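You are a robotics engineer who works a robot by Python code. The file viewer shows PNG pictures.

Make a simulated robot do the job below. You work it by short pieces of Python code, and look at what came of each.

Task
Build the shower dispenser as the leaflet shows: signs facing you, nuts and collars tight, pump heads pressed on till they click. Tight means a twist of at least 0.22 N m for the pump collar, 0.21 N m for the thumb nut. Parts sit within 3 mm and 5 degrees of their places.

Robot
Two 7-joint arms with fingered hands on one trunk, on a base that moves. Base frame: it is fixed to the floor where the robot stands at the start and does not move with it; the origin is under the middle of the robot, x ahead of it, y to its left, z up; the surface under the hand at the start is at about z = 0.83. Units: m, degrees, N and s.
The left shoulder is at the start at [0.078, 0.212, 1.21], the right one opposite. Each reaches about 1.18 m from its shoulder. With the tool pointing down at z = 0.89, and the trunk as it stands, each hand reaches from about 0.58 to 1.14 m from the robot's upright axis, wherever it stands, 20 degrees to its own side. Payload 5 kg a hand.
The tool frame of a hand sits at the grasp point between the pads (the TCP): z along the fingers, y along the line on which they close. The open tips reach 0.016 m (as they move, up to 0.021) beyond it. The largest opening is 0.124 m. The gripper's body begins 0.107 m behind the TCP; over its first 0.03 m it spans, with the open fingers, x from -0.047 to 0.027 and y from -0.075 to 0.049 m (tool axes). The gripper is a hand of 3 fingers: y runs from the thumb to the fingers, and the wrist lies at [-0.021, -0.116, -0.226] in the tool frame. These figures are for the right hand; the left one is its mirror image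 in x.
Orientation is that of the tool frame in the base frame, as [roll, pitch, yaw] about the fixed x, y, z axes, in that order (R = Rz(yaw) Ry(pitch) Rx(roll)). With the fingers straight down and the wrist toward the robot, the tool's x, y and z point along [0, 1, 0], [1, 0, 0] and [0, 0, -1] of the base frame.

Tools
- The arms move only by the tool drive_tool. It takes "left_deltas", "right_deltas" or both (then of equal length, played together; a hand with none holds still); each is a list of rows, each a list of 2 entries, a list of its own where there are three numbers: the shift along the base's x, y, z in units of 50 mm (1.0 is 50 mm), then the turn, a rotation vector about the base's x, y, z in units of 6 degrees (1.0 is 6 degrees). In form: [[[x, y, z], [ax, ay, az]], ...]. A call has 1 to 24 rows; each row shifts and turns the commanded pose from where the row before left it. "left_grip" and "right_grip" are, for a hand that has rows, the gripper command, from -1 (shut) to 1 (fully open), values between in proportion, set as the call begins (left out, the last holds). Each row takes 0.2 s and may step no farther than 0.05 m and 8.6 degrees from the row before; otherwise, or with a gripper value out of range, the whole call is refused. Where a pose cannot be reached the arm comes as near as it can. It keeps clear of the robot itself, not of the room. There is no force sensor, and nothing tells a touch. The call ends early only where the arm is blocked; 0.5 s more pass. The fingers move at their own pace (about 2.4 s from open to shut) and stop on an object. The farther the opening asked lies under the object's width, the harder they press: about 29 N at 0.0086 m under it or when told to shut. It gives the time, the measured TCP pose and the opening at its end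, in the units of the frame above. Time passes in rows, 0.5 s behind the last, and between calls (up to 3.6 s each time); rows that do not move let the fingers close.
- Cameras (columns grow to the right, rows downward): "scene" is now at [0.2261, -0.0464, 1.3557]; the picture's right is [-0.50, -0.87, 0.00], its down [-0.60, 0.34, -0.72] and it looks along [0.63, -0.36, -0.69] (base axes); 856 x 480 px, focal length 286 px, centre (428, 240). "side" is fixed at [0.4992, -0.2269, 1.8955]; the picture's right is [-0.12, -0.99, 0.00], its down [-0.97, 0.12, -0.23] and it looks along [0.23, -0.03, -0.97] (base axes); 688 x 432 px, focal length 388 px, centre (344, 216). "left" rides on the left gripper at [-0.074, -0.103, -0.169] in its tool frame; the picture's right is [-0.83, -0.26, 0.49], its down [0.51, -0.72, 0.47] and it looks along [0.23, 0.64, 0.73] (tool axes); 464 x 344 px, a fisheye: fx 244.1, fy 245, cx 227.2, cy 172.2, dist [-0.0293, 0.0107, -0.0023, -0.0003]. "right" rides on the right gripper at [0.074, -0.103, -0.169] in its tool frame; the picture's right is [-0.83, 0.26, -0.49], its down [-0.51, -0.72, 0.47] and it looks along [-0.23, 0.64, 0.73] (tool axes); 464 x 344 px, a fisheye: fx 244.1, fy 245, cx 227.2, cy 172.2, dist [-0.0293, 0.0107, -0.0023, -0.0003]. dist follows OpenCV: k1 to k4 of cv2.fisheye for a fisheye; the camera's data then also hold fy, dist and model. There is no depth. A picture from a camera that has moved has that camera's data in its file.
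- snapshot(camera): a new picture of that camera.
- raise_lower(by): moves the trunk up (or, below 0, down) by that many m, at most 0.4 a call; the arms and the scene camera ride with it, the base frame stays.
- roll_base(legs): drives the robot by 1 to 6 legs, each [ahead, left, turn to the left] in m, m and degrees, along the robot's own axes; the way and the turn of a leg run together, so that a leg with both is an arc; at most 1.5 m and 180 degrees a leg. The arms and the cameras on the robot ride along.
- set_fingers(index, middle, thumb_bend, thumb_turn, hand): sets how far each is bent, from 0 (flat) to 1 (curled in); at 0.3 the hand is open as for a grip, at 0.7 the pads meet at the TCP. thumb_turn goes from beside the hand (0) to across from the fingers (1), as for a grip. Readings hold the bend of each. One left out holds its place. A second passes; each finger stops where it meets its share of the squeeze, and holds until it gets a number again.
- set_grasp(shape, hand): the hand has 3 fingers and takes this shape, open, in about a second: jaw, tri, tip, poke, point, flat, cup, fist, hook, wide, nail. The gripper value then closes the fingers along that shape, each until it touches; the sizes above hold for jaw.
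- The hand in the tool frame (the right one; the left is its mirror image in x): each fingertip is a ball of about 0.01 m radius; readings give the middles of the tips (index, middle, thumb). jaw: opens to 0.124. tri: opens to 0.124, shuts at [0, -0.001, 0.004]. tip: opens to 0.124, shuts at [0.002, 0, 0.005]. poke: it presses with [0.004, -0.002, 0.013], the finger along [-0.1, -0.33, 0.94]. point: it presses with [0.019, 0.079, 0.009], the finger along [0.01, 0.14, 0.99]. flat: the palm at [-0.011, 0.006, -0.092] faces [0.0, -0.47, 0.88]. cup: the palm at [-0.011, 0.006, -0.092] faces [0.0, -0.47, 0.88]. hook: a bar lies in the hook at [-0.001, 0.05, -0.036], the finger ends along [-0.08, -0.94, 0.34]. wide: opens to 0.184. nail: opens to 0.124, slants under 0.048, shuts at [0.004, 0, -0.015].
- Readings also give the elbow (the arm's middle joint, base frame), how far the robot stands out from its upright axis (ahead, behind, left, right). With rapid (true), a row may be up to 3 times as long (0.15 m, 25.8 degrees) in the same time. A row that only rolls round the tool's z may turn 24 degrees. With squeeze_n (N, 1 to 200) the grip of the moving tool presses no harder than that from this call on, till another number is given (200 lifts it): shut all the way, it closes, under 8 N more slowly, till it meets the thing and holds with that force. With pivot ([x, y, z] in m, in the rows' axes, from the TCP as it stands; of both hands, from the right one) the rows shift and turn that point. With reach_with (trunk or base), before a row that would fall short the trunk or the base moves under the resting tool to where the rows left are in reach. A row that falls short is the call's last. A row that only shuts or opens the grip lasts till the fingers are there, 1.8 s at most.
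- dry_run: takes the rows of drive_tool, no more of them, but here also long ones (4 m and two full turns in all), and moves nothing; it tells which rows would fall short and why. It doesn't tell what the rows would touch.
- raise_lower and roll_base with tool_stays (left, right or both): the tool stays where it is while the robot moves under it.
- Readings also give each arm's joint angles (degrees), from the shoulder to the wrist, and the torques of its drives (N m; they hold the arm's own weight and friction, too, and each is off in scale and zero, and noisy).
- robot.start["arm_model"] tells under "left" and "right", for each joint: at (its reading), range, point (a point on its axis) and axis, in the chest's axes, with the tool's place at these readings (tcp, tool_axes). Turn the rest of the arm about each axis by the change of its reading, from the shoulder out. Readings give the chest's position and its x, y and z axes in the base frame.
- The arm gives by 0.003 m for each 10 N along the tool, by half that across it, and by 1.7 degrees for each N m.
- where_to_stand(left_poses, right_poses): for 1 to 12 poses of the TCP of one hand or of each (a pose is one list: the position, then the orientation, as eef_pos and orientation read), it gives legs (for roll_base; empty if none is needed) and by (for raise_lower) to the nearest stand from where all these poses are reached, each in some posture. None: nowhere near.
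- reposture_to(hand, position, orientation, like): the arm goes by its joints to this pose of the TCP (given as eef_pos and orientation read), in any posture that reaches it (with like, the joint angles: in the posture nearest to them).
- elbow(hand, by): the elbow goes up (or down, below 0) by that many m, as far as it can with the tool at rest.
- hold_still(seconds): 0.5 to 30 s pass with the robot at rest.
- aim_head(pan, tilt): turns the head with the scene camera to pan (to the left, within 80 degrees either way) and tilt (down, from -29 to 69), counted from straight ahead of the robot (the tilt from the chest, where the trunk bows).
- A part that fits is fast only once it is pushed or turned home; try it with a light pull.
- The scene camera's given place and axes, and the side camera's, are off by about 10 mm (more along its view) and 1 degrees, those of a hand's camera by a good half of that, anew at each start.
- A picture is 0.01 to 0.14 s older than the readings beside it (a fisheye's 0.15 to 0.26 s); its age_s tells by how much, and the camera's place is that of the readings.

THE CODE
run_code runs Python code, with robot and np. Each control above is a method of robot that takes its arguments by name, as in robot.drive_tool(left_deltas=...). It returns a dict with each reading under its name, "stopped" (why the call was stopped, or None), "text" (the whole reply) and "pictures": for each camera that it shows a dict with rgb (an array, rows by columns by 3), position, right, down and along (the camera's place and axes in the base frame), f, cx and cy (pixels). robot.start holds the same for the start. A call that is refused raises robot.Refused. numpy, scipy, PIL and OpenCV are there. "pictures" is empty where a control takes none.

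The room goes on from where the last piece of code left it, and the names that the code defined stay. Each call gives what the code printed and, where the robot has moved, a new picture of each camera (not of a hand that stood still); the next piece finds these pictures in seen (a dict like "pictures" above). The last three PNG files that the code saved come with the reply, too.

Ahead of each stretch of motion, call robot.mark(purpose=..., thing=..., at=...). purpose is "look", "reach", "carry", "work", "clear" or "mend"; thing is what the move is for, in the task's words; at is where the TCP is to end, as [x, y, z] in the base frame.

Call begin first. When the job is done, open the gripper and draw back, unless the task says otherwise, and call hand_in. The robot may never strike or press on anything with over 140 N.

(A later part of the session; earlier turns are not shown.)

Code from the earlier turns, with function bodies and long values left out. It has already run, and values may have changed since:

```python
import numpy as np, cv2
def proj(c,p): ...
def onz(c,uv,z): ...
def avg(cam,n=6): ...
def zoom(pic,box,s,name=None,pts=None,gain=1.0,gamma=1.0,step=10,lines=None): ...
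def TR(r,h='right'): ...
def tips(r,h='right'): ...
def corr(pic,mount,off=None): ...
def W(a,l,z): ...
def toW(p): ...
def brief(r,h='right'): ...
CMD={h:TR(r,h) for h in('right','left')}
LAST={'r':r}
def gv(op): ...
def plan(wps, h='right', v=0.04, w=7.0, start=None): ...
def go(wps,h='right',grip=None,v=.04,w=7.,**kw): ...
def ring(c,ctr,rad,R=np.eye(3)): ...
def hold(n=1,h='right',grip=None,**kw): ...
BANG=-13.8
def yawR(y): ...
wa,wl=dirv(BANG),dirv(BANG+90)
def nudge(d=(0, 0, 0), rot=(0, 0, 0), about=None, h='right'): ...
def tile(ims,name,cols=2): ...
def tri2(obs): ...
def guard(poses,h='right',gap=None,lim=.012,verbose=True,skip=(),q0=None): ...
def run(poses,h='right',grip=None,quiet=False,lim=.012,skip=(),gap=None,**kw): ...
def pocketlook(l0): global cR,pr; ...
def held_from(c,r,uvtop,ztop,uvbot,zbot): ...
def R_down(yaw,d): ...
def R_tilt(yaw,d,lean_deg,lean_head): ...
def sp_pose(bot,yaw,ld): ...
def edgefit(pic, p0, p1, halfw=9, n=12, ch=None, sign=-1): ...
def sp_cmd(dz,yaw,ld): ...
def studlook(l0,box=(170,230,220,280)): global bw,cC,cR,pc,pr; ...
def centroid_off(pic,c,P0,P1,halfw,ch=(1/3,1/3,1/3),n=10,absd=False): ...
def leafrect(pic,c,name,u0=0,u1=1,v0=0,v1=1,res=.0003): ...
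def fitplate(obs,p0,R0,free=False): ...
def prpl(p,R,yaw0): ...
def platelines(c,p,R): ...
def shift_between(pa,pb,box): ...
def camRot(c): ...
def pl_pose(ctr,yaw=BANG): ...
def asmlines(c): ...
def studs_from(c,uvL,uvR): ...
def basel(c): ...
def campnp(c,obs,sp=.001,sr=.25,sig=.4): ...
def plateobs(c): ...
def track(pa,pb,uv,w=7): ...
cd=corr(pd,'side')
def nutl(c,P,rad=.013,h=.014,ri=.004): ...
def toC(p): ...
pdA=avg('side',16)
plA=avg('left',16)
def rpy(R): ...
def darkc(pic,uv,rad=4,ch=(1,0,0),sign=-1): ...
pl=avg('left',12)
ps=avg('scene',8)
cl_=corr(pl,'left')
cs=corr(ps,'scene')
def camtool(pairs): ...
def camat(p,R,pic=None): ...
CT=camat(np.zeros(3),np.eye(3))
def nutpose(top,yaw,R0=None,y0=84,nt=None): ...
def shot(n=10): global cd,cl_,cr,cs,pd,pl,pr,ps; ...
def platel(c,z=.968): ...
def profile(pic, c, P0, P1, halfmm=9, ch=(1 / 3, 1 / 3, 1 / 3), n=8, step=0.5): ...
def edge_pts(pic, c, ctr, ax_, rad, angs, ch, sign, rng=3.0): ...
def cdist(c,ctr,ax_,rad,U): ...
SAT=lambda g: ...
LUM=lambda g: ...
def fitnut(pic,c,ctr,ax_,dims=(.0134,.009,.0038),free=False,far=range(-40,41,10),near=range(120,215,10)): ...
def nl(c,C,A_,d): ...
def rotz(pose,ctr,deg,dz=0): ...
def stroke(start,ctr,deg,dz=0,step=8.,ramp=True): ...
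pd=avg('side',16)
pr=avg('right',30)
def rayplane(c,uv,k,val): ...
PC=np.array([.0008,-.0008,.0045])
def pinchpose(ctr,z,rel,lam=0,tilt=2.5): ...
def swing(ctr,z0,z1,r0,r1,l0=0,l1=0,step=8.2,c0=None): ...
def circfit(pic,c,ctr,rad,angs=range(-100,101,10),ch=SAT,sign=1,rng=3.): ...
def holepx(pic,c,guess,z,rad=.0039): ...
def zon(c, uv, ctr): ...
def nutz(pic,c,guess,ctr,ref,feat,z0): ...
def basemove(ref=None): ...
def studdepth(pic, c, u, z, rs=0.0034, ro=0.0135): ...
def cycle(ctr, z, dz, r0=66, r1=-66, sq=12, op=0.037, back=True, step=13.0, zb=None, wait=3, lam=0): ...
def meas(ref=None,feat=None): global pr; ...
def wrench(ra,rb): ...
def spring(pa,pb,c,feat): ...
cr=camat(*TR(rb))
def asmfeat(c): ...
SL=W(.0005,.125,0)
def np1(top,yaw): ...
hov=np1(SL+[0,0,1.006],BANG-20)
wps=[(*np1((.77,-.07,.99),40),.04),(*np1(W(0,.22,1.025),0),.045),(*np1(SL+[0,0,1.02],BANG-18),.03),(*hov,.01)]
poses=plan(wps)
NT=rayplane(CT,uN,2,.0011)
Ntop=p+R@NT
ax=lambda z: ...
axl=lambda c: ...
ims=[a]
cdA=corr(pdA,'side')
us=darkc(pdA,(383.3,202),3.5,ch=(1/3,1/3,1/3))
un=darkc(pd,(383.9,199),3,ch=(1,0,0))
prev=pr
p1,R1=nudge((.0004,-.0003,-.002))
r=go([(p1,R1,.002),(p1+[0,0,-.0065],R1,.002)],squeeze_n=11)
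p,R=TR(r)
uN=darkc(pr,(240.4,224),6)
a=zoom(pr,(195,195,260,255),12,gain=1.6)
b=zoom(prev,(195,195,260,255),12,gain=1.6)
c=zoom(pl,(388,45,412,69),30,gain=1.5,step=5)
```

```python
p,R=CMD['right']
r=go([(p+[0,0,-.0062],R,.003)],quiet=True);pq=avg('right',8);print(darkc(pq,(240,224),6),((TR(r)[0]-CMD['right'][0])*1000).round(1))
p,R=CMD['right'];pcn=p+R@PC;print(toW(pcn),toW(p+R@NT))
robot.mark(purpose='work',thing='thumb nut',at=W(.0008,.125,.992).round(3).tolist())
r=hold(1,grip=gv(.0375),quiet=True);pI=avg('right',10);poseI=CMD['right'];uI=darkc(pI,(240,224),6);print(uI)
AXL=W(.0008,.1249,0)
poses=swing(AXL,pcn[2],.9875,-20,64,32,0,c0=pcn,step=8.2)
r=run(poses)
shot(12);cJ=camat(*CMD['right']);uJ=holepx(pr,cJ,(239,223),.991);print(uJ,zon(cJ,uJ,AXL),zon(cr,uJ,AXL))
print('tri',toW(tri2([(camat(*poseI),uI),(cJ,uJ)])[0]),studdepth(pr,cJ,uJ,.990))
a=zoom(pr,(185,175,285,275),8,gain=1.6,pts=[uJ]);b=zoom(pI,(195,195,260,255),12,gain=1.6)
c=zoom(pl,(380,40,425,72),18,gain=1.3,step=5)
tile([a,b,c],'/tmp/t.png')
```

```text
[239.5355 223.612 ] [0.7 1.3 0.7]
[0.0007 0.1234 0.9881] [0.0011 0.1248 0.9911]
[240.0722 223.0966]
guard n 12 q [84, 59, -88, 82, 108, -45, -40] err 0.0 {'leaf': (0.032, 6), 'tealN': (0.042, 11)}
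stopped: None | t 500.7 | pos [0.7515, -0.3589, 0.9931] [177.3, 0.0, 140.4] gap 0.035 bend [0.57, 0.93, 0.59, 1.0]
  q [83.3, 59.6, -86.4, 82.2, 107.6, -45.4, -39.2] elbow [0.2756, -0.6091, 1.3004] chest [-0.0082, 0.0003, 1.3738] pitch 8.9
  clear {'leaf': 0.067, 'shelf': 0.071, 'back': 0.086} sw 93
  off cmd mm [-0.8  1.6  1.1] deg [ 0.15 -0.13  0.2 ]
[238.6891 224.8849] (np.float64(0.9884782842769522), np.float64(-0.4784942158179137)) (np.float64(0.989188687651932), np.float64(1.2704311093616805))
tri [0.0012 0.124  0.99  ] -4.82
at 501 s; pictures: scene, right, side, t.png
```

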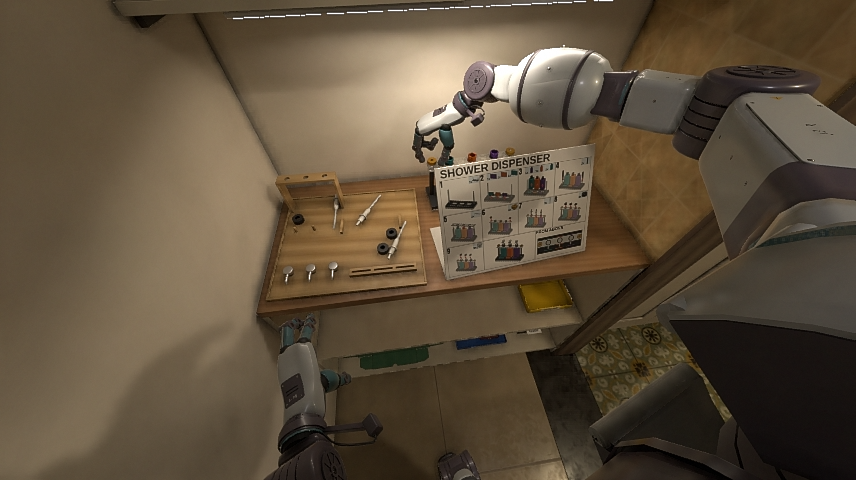

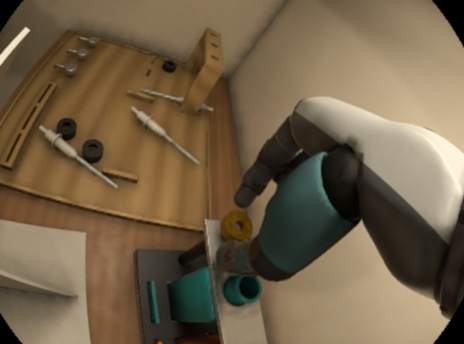

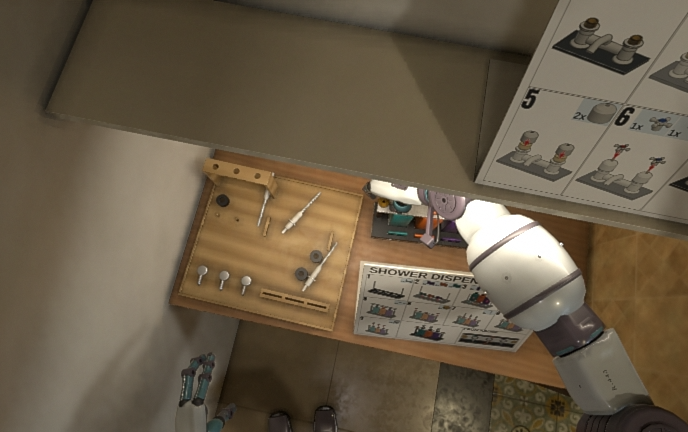

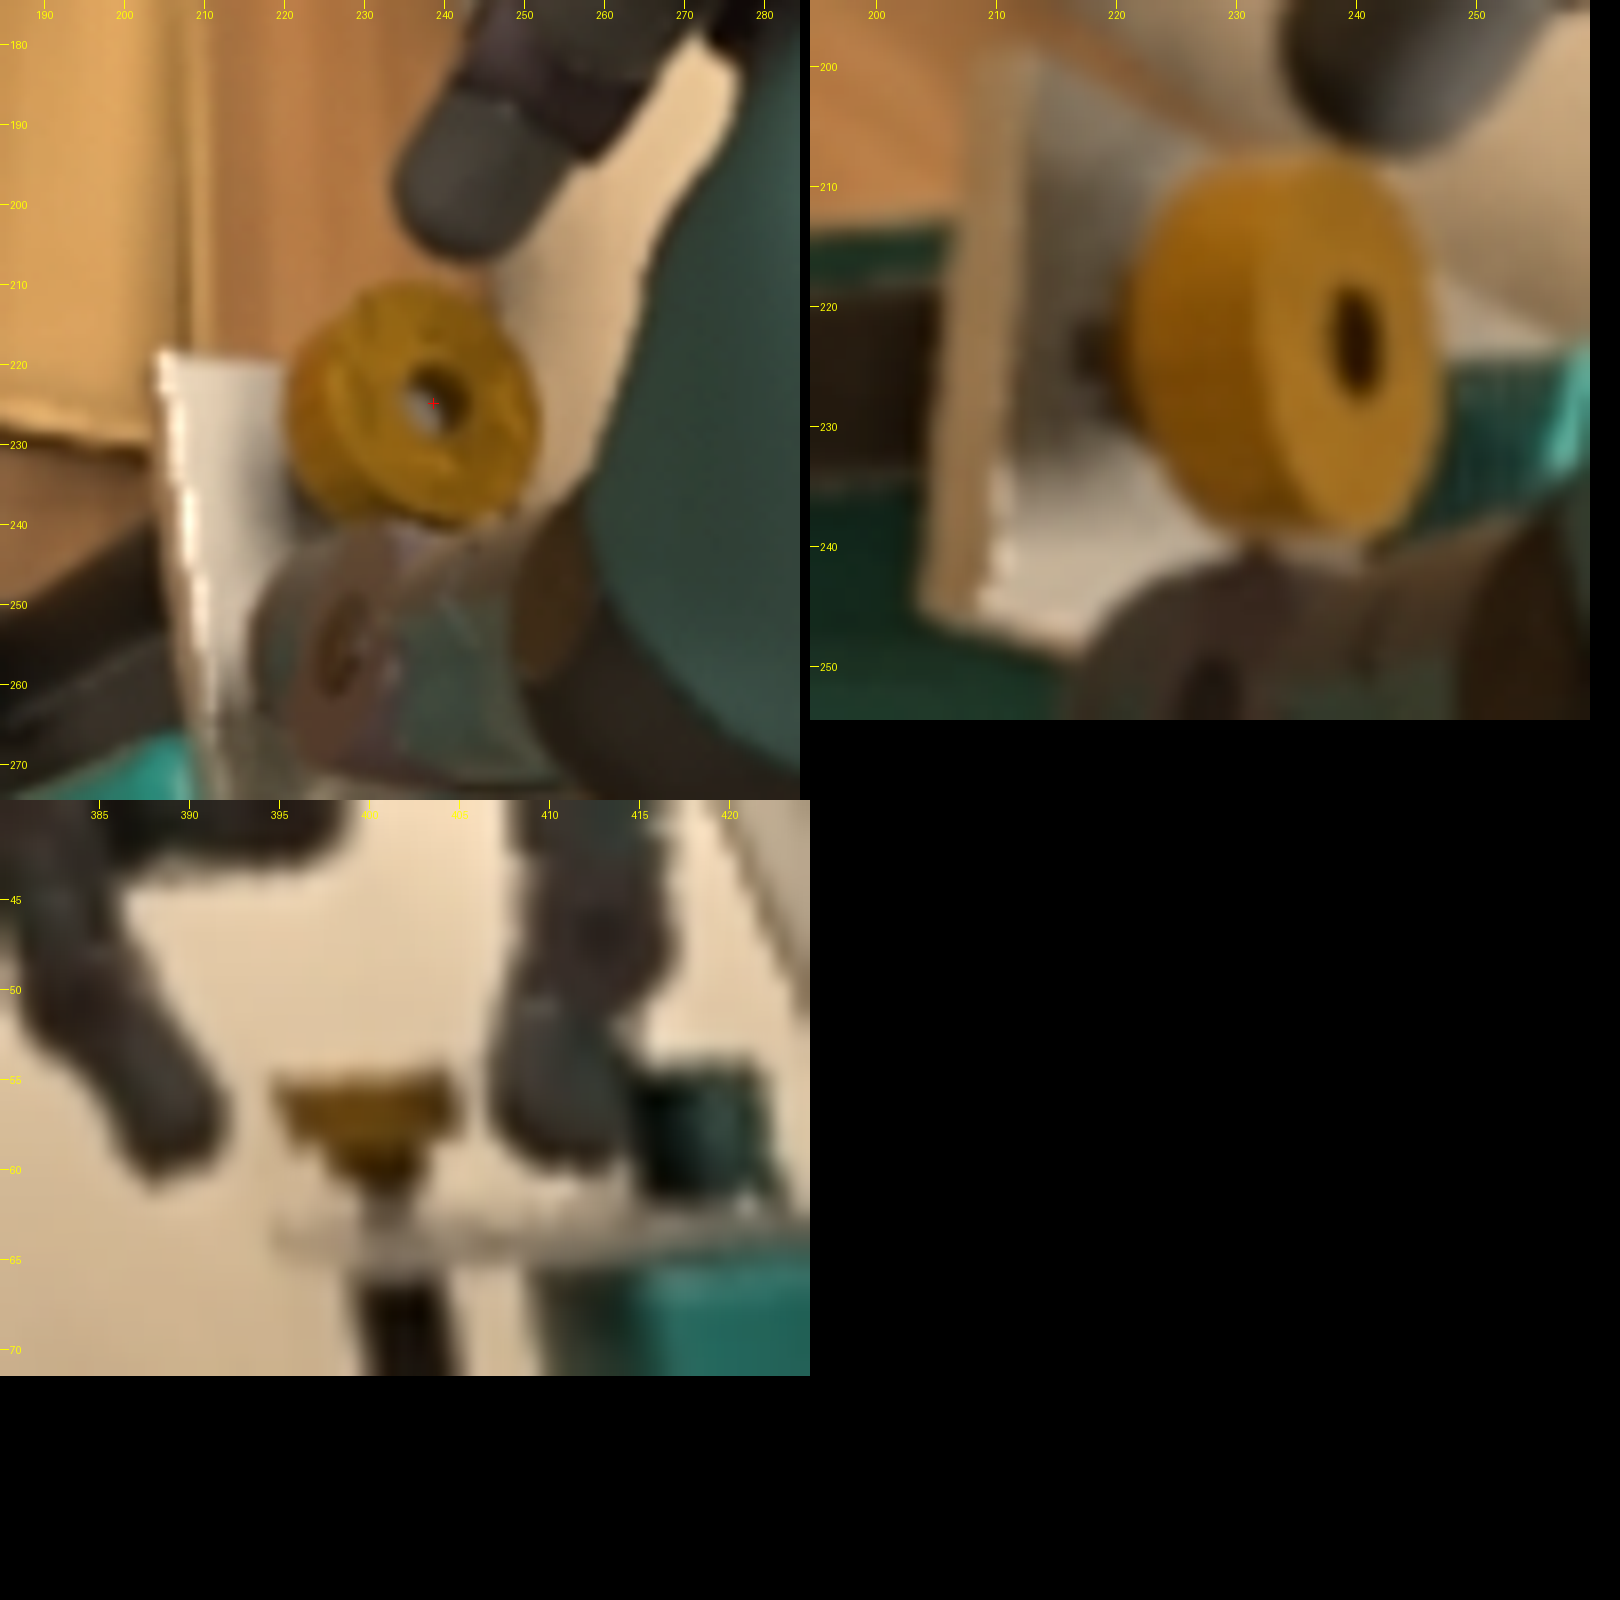

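```python
AXL=W(.0012,.1241,0); zp=.9860; HL=[]
def measL(ctr,z0=.989):
    global pr
    pr=avg('right',12);c=camat(*CMD['right']);u=holepx(pr,c,(239,223),z0);d=studdepth(pr,c,u,z0);z,m=zon(c,u,ctr)
    off=((TR(LAST['r'])[0]-CMD['right'][0])*1000).round(1); HL.append((pr,c,u,avg('left',12)))
    print('| z %.4f miss %.1f'%(z,m),'stud',d,'hole',u.round(1),'off',off); return z,d,off
s=pinchpose(AXL,zp,66); r=run([s],quiet=True)
for k in range(5):
    r=cycle(AXL,zp-.0003,.00045,66,-66,op=.0368); zp-=.00045
    z,d,off=measL(AXL)
    if r['stopped']: break
basemove()
tile([zoom(h_[3],(385,48,420,70),16,gain=1.3,step=5) for h_ in HL]+[zoom(pr,(205,195,265,255),7,gain=1.6)],'/tmp/t.png',3)
```

```text
stroke t 506.0 stop None gap 0.0234 off deg [ 0.12 -0.08  0.1 ] tau [-0.38, 0.1, 0.29] | z 0.9880 miss 0.7 stud -4.41 hole [239.  223.1] off [0.3 1.8 1.2]
stroke t 514.2 stop None gap 0.0218 off deg [-0.13 -0.43 -0.1 ] tau [-0.64, 0.47, 0.26] | z 0.9869 miss 1.1 stud -3.98 hole [238.4 222.9] off [-0.9  1.2  1.6]
stroke t 522.5 stop None gap 0.0237 off deg [ 0.17 -0.38  0.1 ] tau [-0.36, 0.19, 0.23] | z 0.9863 miss 0.4 stud -3.42 hole [238.7 223.7] off [-0.4  0.7  2. ]
stroke t 531.3 stop None gap 0.021 off deg [-0.03 -0.41 -0.1 ] tau [-0.75, 0.21, 0.32] | z 0.9843 miss 0.9 stud -2.87 hole [237.4 223.8] off [-1.2  0.8  2.5]
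stroke t 539.7 stop None gap 0.0196 off deg [ 0.05 -0.3   0.2 ] tau [-0.31, 0.54, 0.1] | z 0.9850 miss 1.6 stud -2.7 hole [237.7 222.7] off [0.7 2.5 2. ]
base px shift [[-1.16, 9.37], [-6.79, 6.7], [-1.68, 1.37], [0.1, 0.08], [-0.01, 0.0], [-7.41, -0.82], [0.27, 0.05], [-11.68, -1.22]]
at 544 s; pictures: scene, right, side, t.png
```

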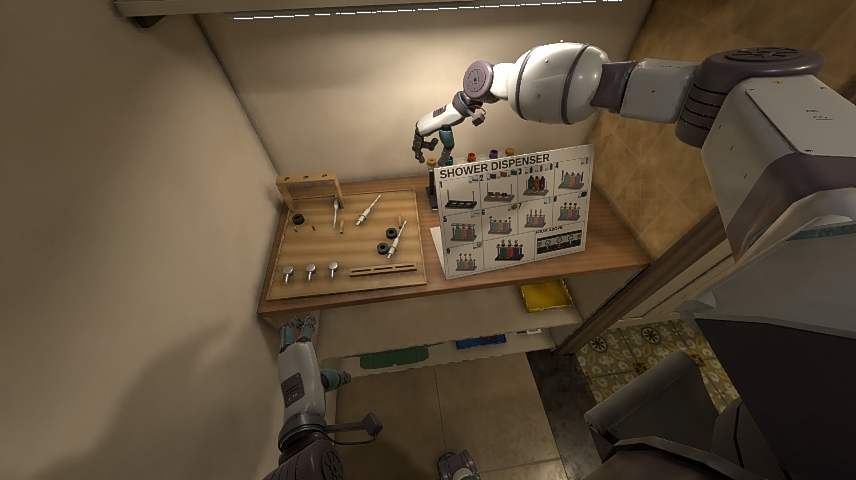

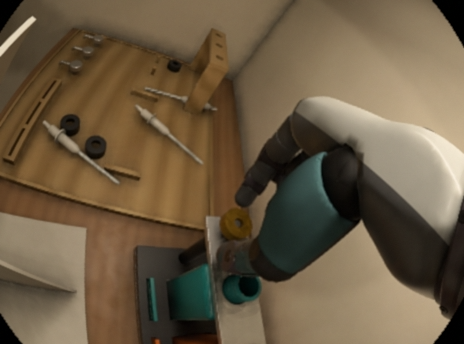

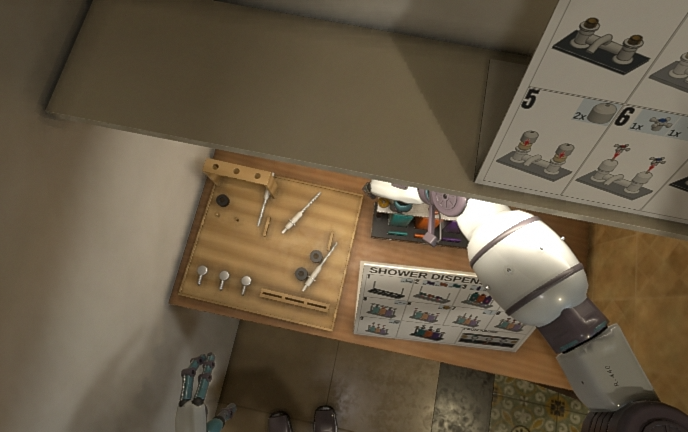

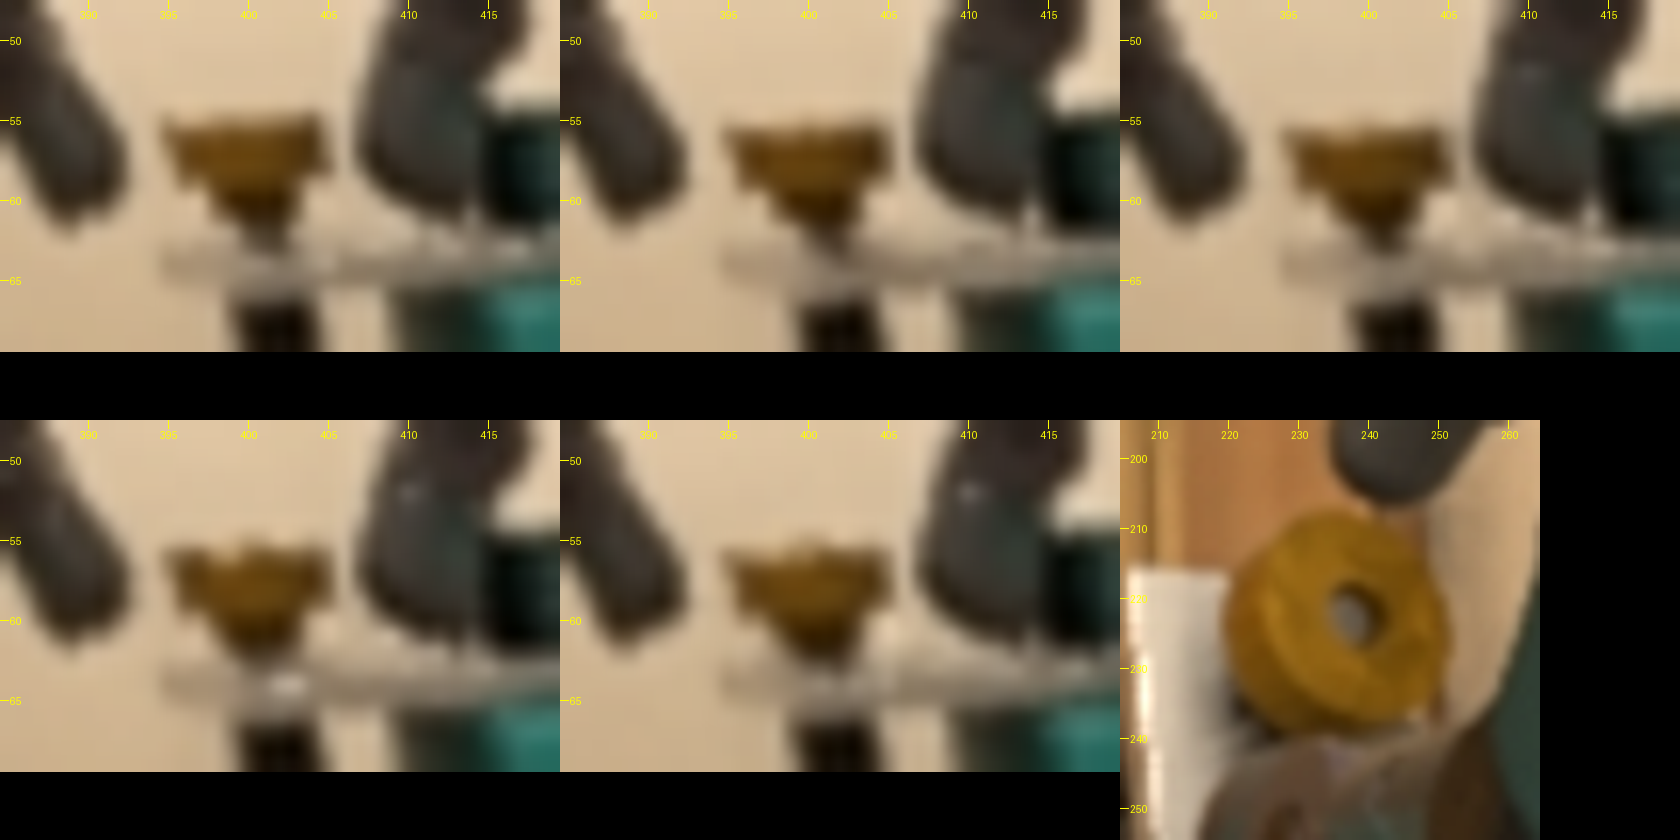

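```python
def rebase(k=.5):
    p,R=CMD['right']; CMD['right']=(p+k*(TR(LAST['r'])[0]-p),R)
p,R=CMD['right'];CMD['right']=(p+np.array([-.0002,.0013,.0021]),R)
AXL=W(.0006,.1252,0); zp=.9842; n0=len(HL)
for k in range(7):
    r=cycle(AXL,zp,.0004,66,-66,op=.0368,back=False); zp=max(zp-.0004,.9822)
    seated=r['right_joint torques'][6]>.62 or r['stopped']
    if seated: print('load',r['right_joint torques'],r['right_fingertips']); break
    print('   tips x',np.array(r['right_fingertips'])[[0,2],0],end=' ')
    r=run([CMD['right']]+swing(AXL,zp,zp,-66,66,step=13),grip=gv(.0368),quiet=True,rapid=True)
    z,d,off=measL(AXL,.987); rebase(.4)
    if d>-.5: break
tile([zoom(h_[3],(385,48,420,70),16,gain=1.3,step=5) for h_ in HL[n0:]]+[zoom(pr,(205,195,265,255),7,gain=1.6)],'/tmp/t.png',3)
```

```text
stroke t 547.2 stop None gap 0.0245 off deg [ 0.17 -0.38  0.  ] tau [-1.67, 0.24, 0.51] 
   tips x [ 0.002  -0.0001] | z 0.9860 miss 0.8 stud -2.38 hole [238.6 223.2] off [1.1 0.5 1.4]
stroke t 555.8 stop None gap 0.0228 off deg [ 0.35 -0.24  0.  ] tau [-0.89, -0.23, 0.39] 
   tips x [ 0.0019 -0.0014] | z 0.9842 miss 2.7 stud -3.19 hole [236.4 221.9] off [-2.8  0.7  1.8]
stroke t 564.4 stop None gap 0.0214 off deg [ 0.27 -0.36 -0.3 ] tau [-1.04, -1.33, 0.32] 
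   tips x [0.0016 0.0036] | z 0.9853 miss 1.0 stud -1.68 hole [238.5 222.9] off [0.5 0.6 1.3]
stroke t 572.9 stop None gap 0.0223 off deg [-0.14 -0.33  0.1 ] tau [-1.24, 0.24, 0.56] 
   tips x [ 0.0024 -0.0011] | z 0.9845 miss 1.4 stud -1.18 hole [238.  222.8] off [ 0.8 -0.5  2.1]
stroke t 581.8 stop None gap 0.0214 off deg [ 0.19 -0.47  0.  ] tau [-0.69, 0.47, 0.39] 
   tips x [0.0021 0.0001] | z 0.9843 miss 0.6 stud -0.83 hole [238.7 223.4] off [-0.4  1.2  2.4]
stroke t 589.3 stop None gap 0.0235 off deg [0.14 0.33 0.1 ] tau [-1.51, 0.76, 0.62] 
   tips x [ 0.0013 -0.0027] | z 0.9842 miss 3.5 stud 0.99 hole [236.7 220.7] off [-4.9  0.2  1.9]
at 594 s; pictures: scene, right, side, t.png
```

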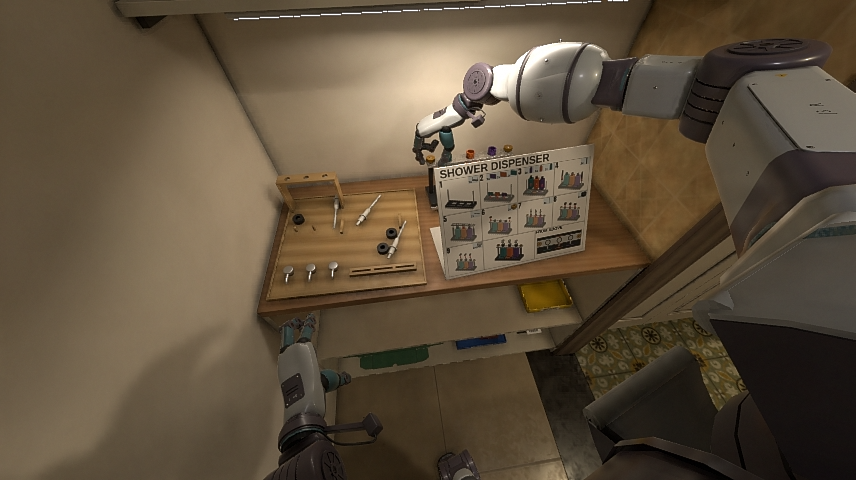

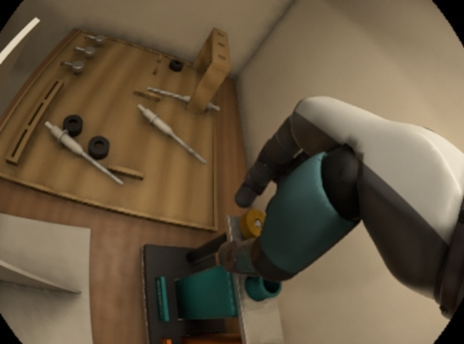

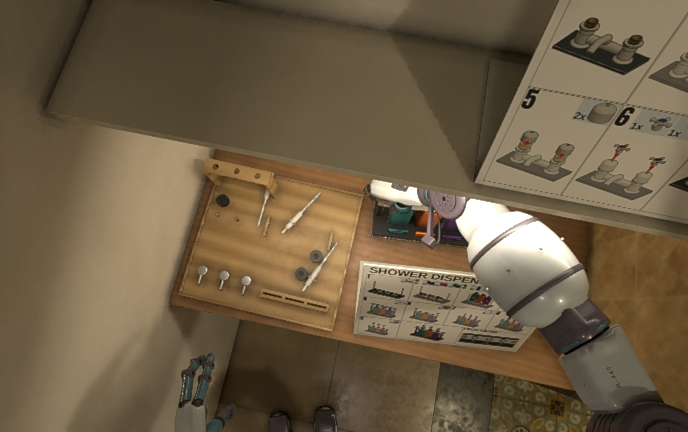

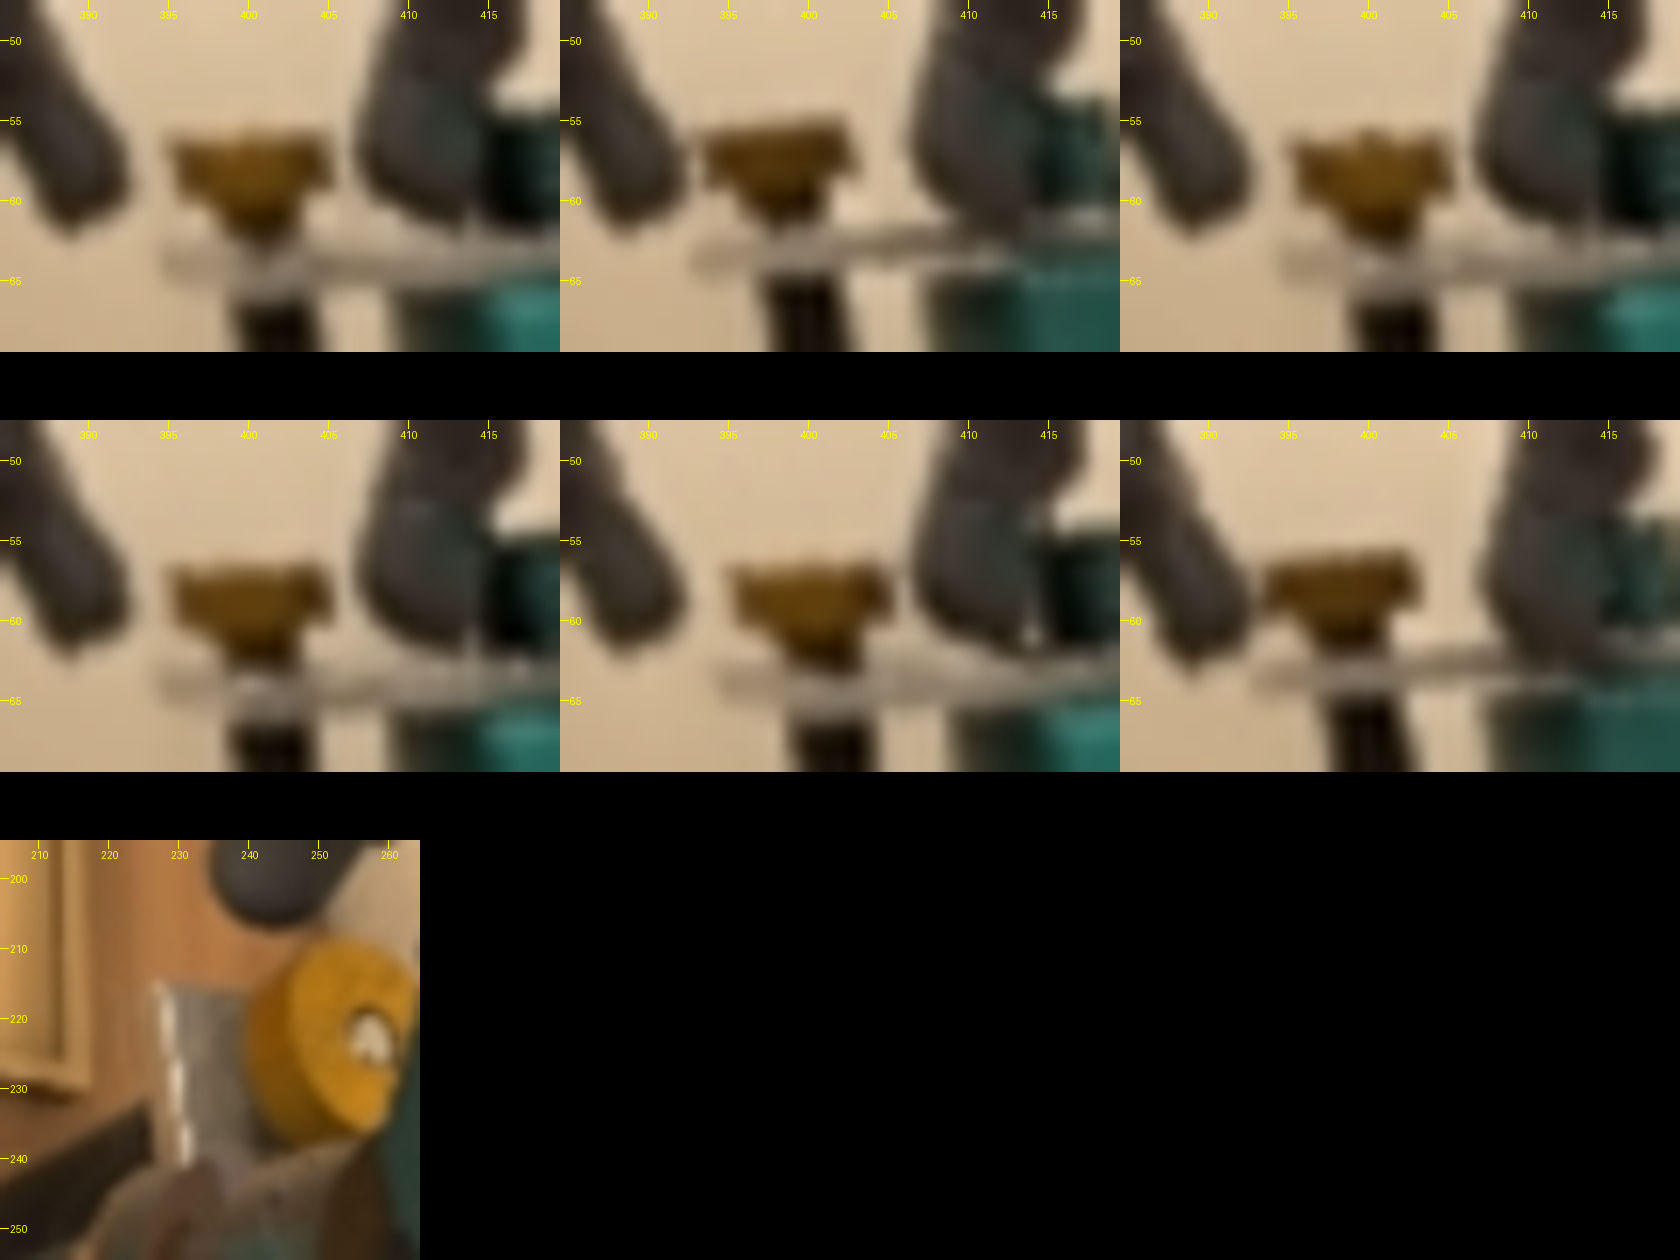

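```python
r=LAST['r'];brief(r);print(toW(tips(r)).round(4),r['right_joint torques'])
shot(12)
zoom(pr,(120,180,320,344),7,'/tmp/v.png',gain=1.7,lines=asmlines(cr)+platel(cr,.971)+basel(cr),step=20)
a=zoom(pl,(375,35,450,135),10,gain=1.4);b=zoom(plA,(375,35,450,135),10,gain=1.4);tile([a,b],'/tmp/w.png')
a=zoom(pd,(360,170,500,255),9,gain=1.4);b=zoom(pdA,(360,170,500,255),9,gain=1.4);tile([a,b],'/tmp/x.png',1)
```

```text
stopped: None | t 593.3 | pos [0.7472, -0.3599, 0.9886] [177.5, -0.3, 141.5] gap 0.0359 bend [0.57, 0.93, 0.59, 0.99]
  q [90.5, 59.1, -98.1, 81.3, 115.5, -42.0, -43.9] elbow [0.2858, -0.6036, 1.3244] chest [-0.0105, 0.0008, 1.3754] pitch 8.7
  clear {'leaf': 0.064, 'shelf': 0.062, 'back': 0.09} sw 99
[[ 0.0087  0.1513  0.9846]
 [ 0.0057  0.1121  1.0448]
 [-0.0221  0.099   0.983 ]] [40.06, 6.57, 13.64, -6.35, -0.47, 2.8, -0.6]
at 594 s; pictures: v.png, w.png, x.png
```

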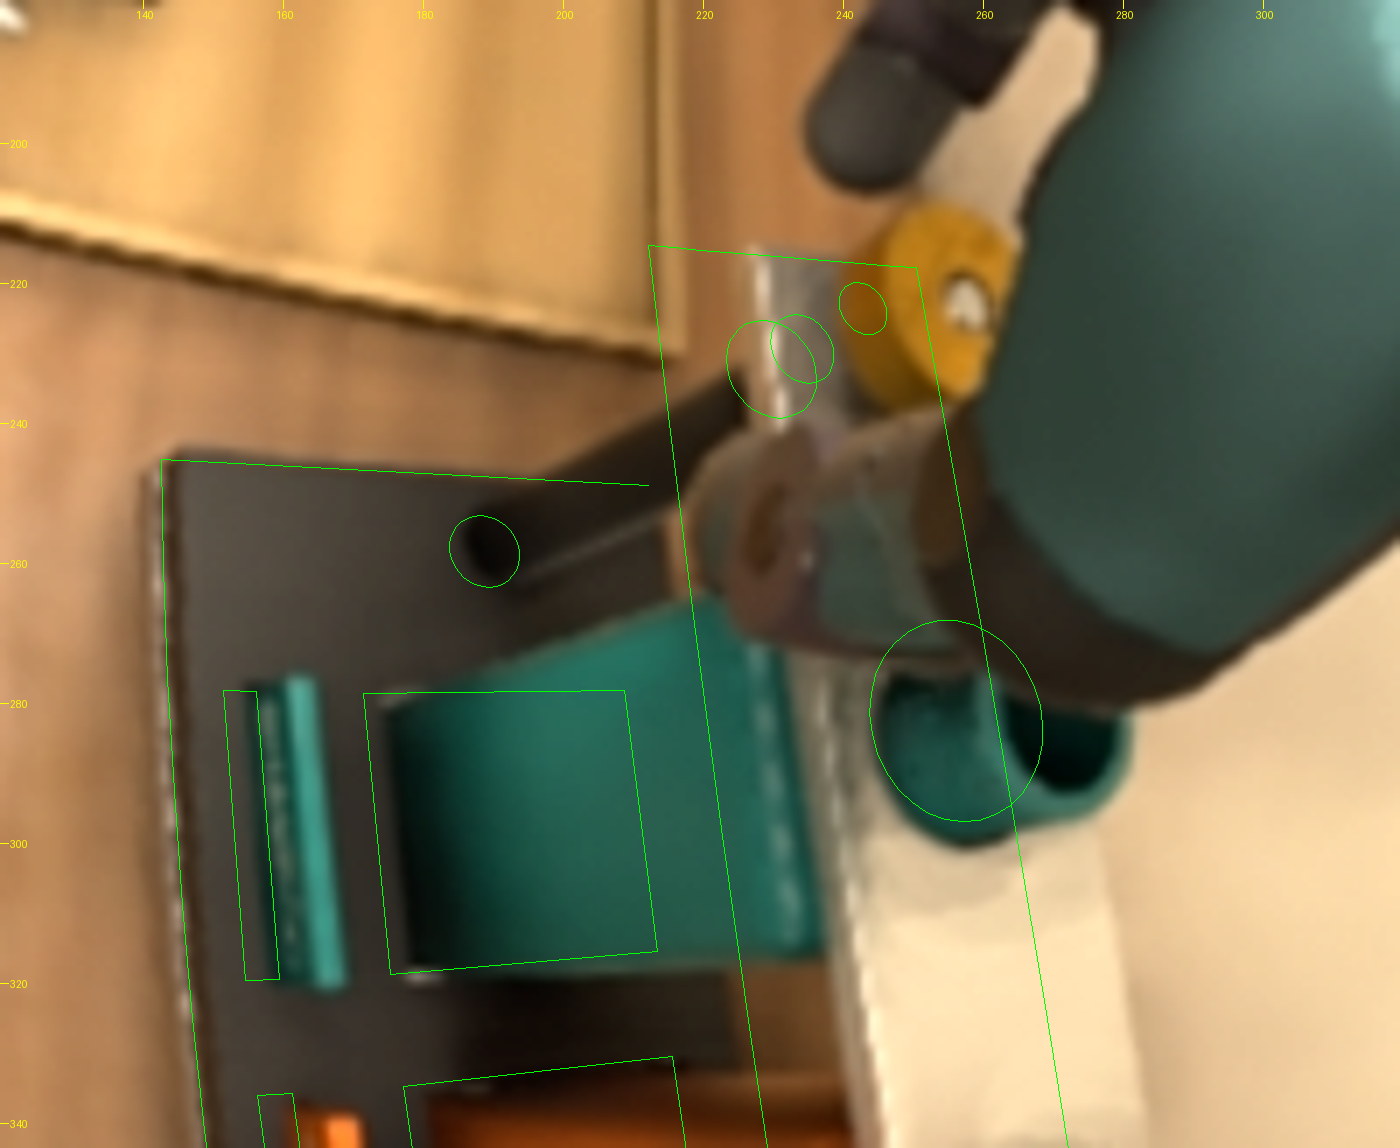

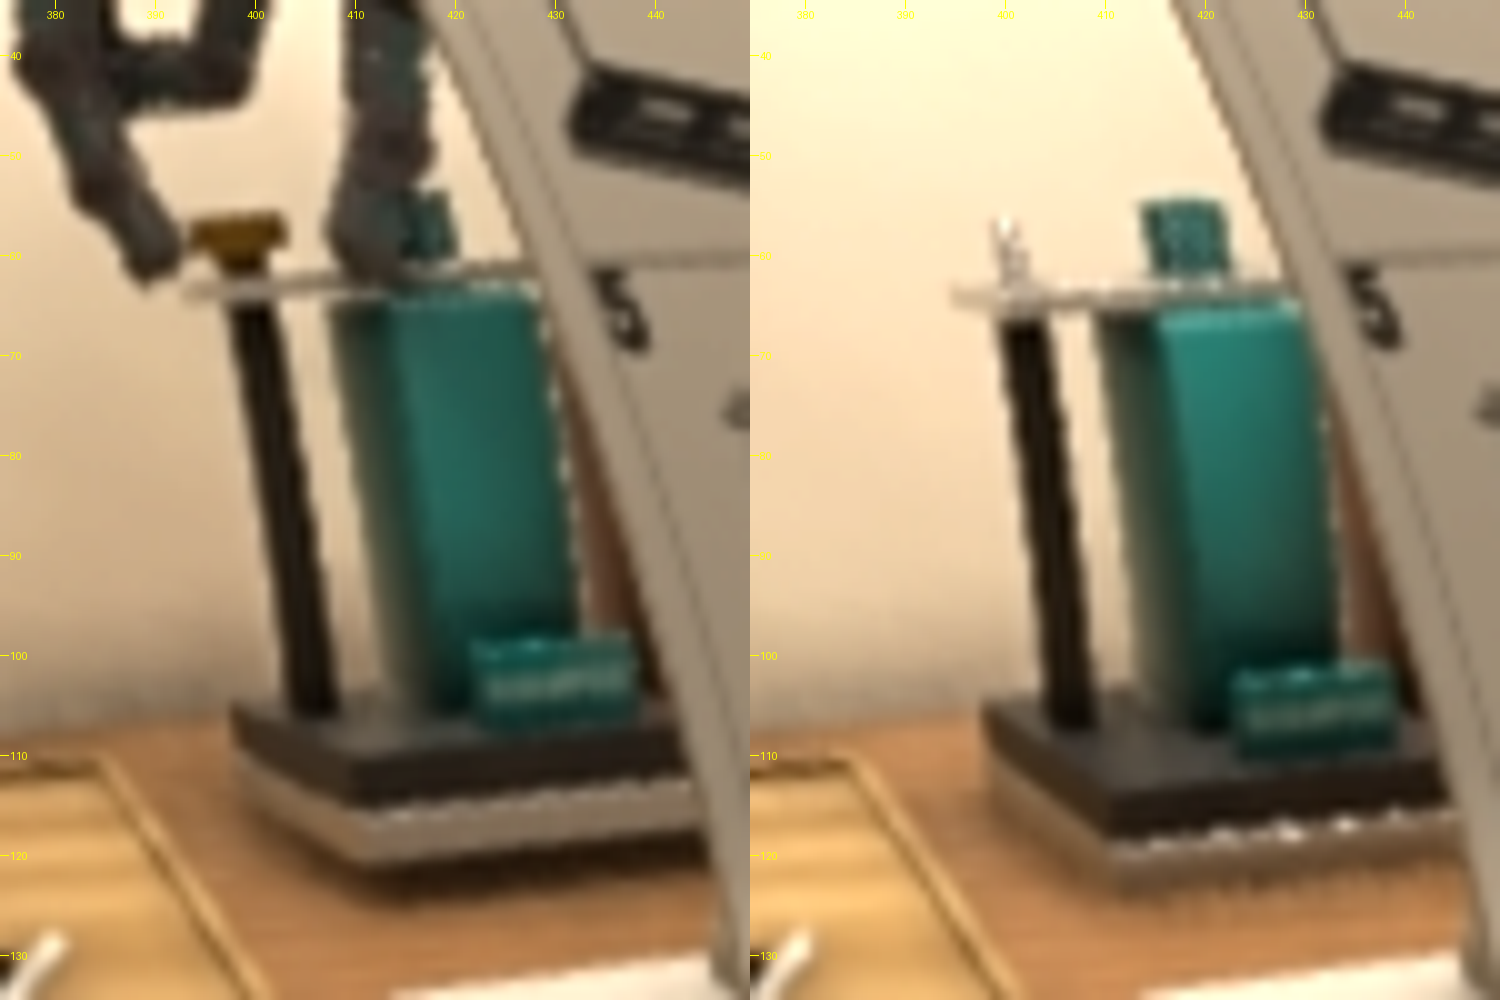

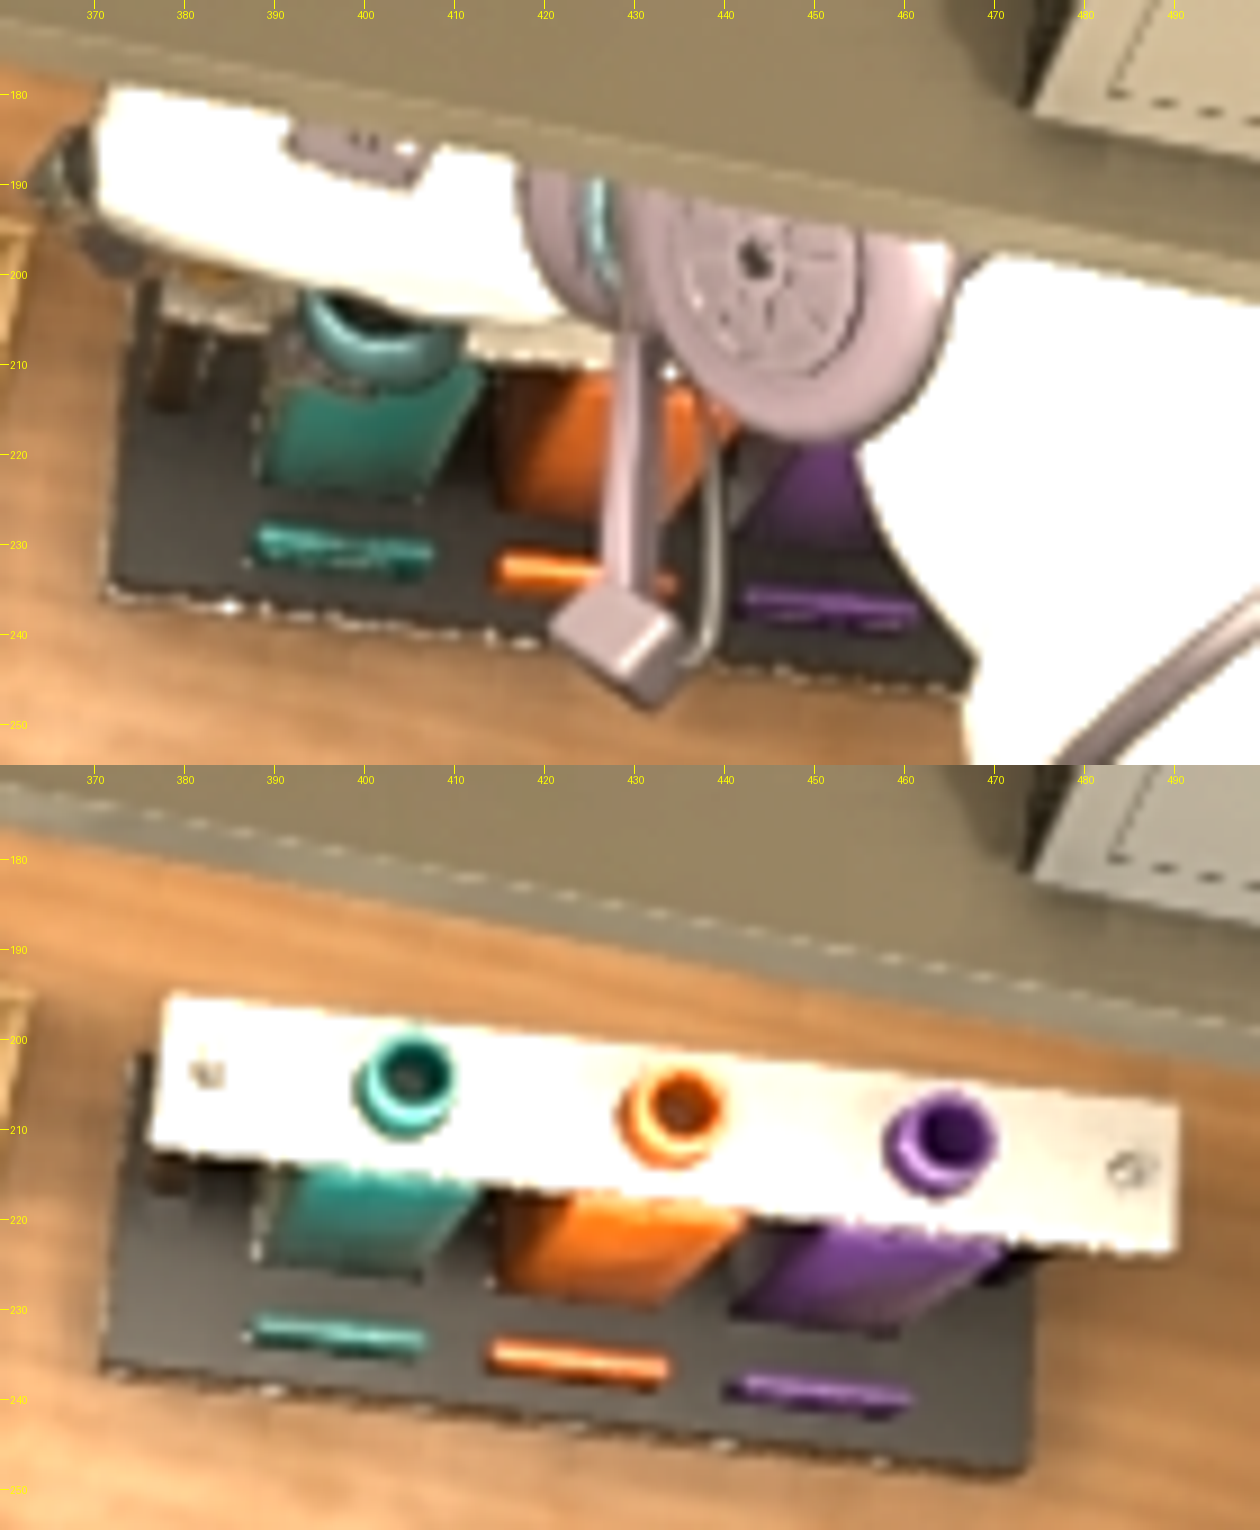

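```python
p,R=CMD['right']
robot.mark(purpose='mend',thing='shower dispenser',at=(p-wa*.022).round(3).tolist())
r=run([(p-wa*.022*k+wl*.001*k,R) for k in np.linspace(0,1,13)[1:]])
print(toW(tips(r)).round(4),r['right_joint torques'])
shot(12)
zoom(pr,(120,180,320,344),7,'/tmp/v.png',gain=1.7,lines=asmlines(cr)+platel(cr,.971)+basel(cr),step=20)
a=zoom(pl,(375,35,450,135),10,gain=1.4);b=zoom(plA,(375,35,450,135),10,gain=1.4);tile([a,b],'/tmp/w.png')
basemove()
```

```text
guard n 12 q [91, 61, -99, 85, 114, -41, -42] err 0.0 {'tealN': (0.039, 0)}
stopped: None | t 596.9 | pos [0.7319, -0.3561, 0.9856] [177.3, -0.1, 142.0] gap 0.0341 bend [0.57, 0.93, 0.59, 1.0]
  q [90.2, 61.0, -98.0, 84.9, 113.9, -41.0, -42.7] elbow [0.2707, -0.6137, 1.3282] chest [-0.0083, 0.0, 1.3744] pitch 8.8
  clear {'leaf': 0.053, 'shelf': 0.071} sw 99
  off cmd mm [ 2.9 -2.3 -1.9] deg [ 0.22 -0.04 -0.2 ]
[[-0.0073  0.1515  0.9817]
 [-0.0102  0.1122  1.0418]
 [-0.0273  0.0979  0.9804]] [35.65, 5.15, 13.49, -0.97, 0.92, 1.09, 0.32]
base px shift [[-7.68, -6.49], [-11.85, -9.45], [-5.4, -14.61], [0.28, -0.0], [1.23, -0.0], [-3.54, -0.34], [0.25, -0.13], [7.42, -7.66]]
at 597 s; pictures: scene, right, side, v.png, w.png
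```

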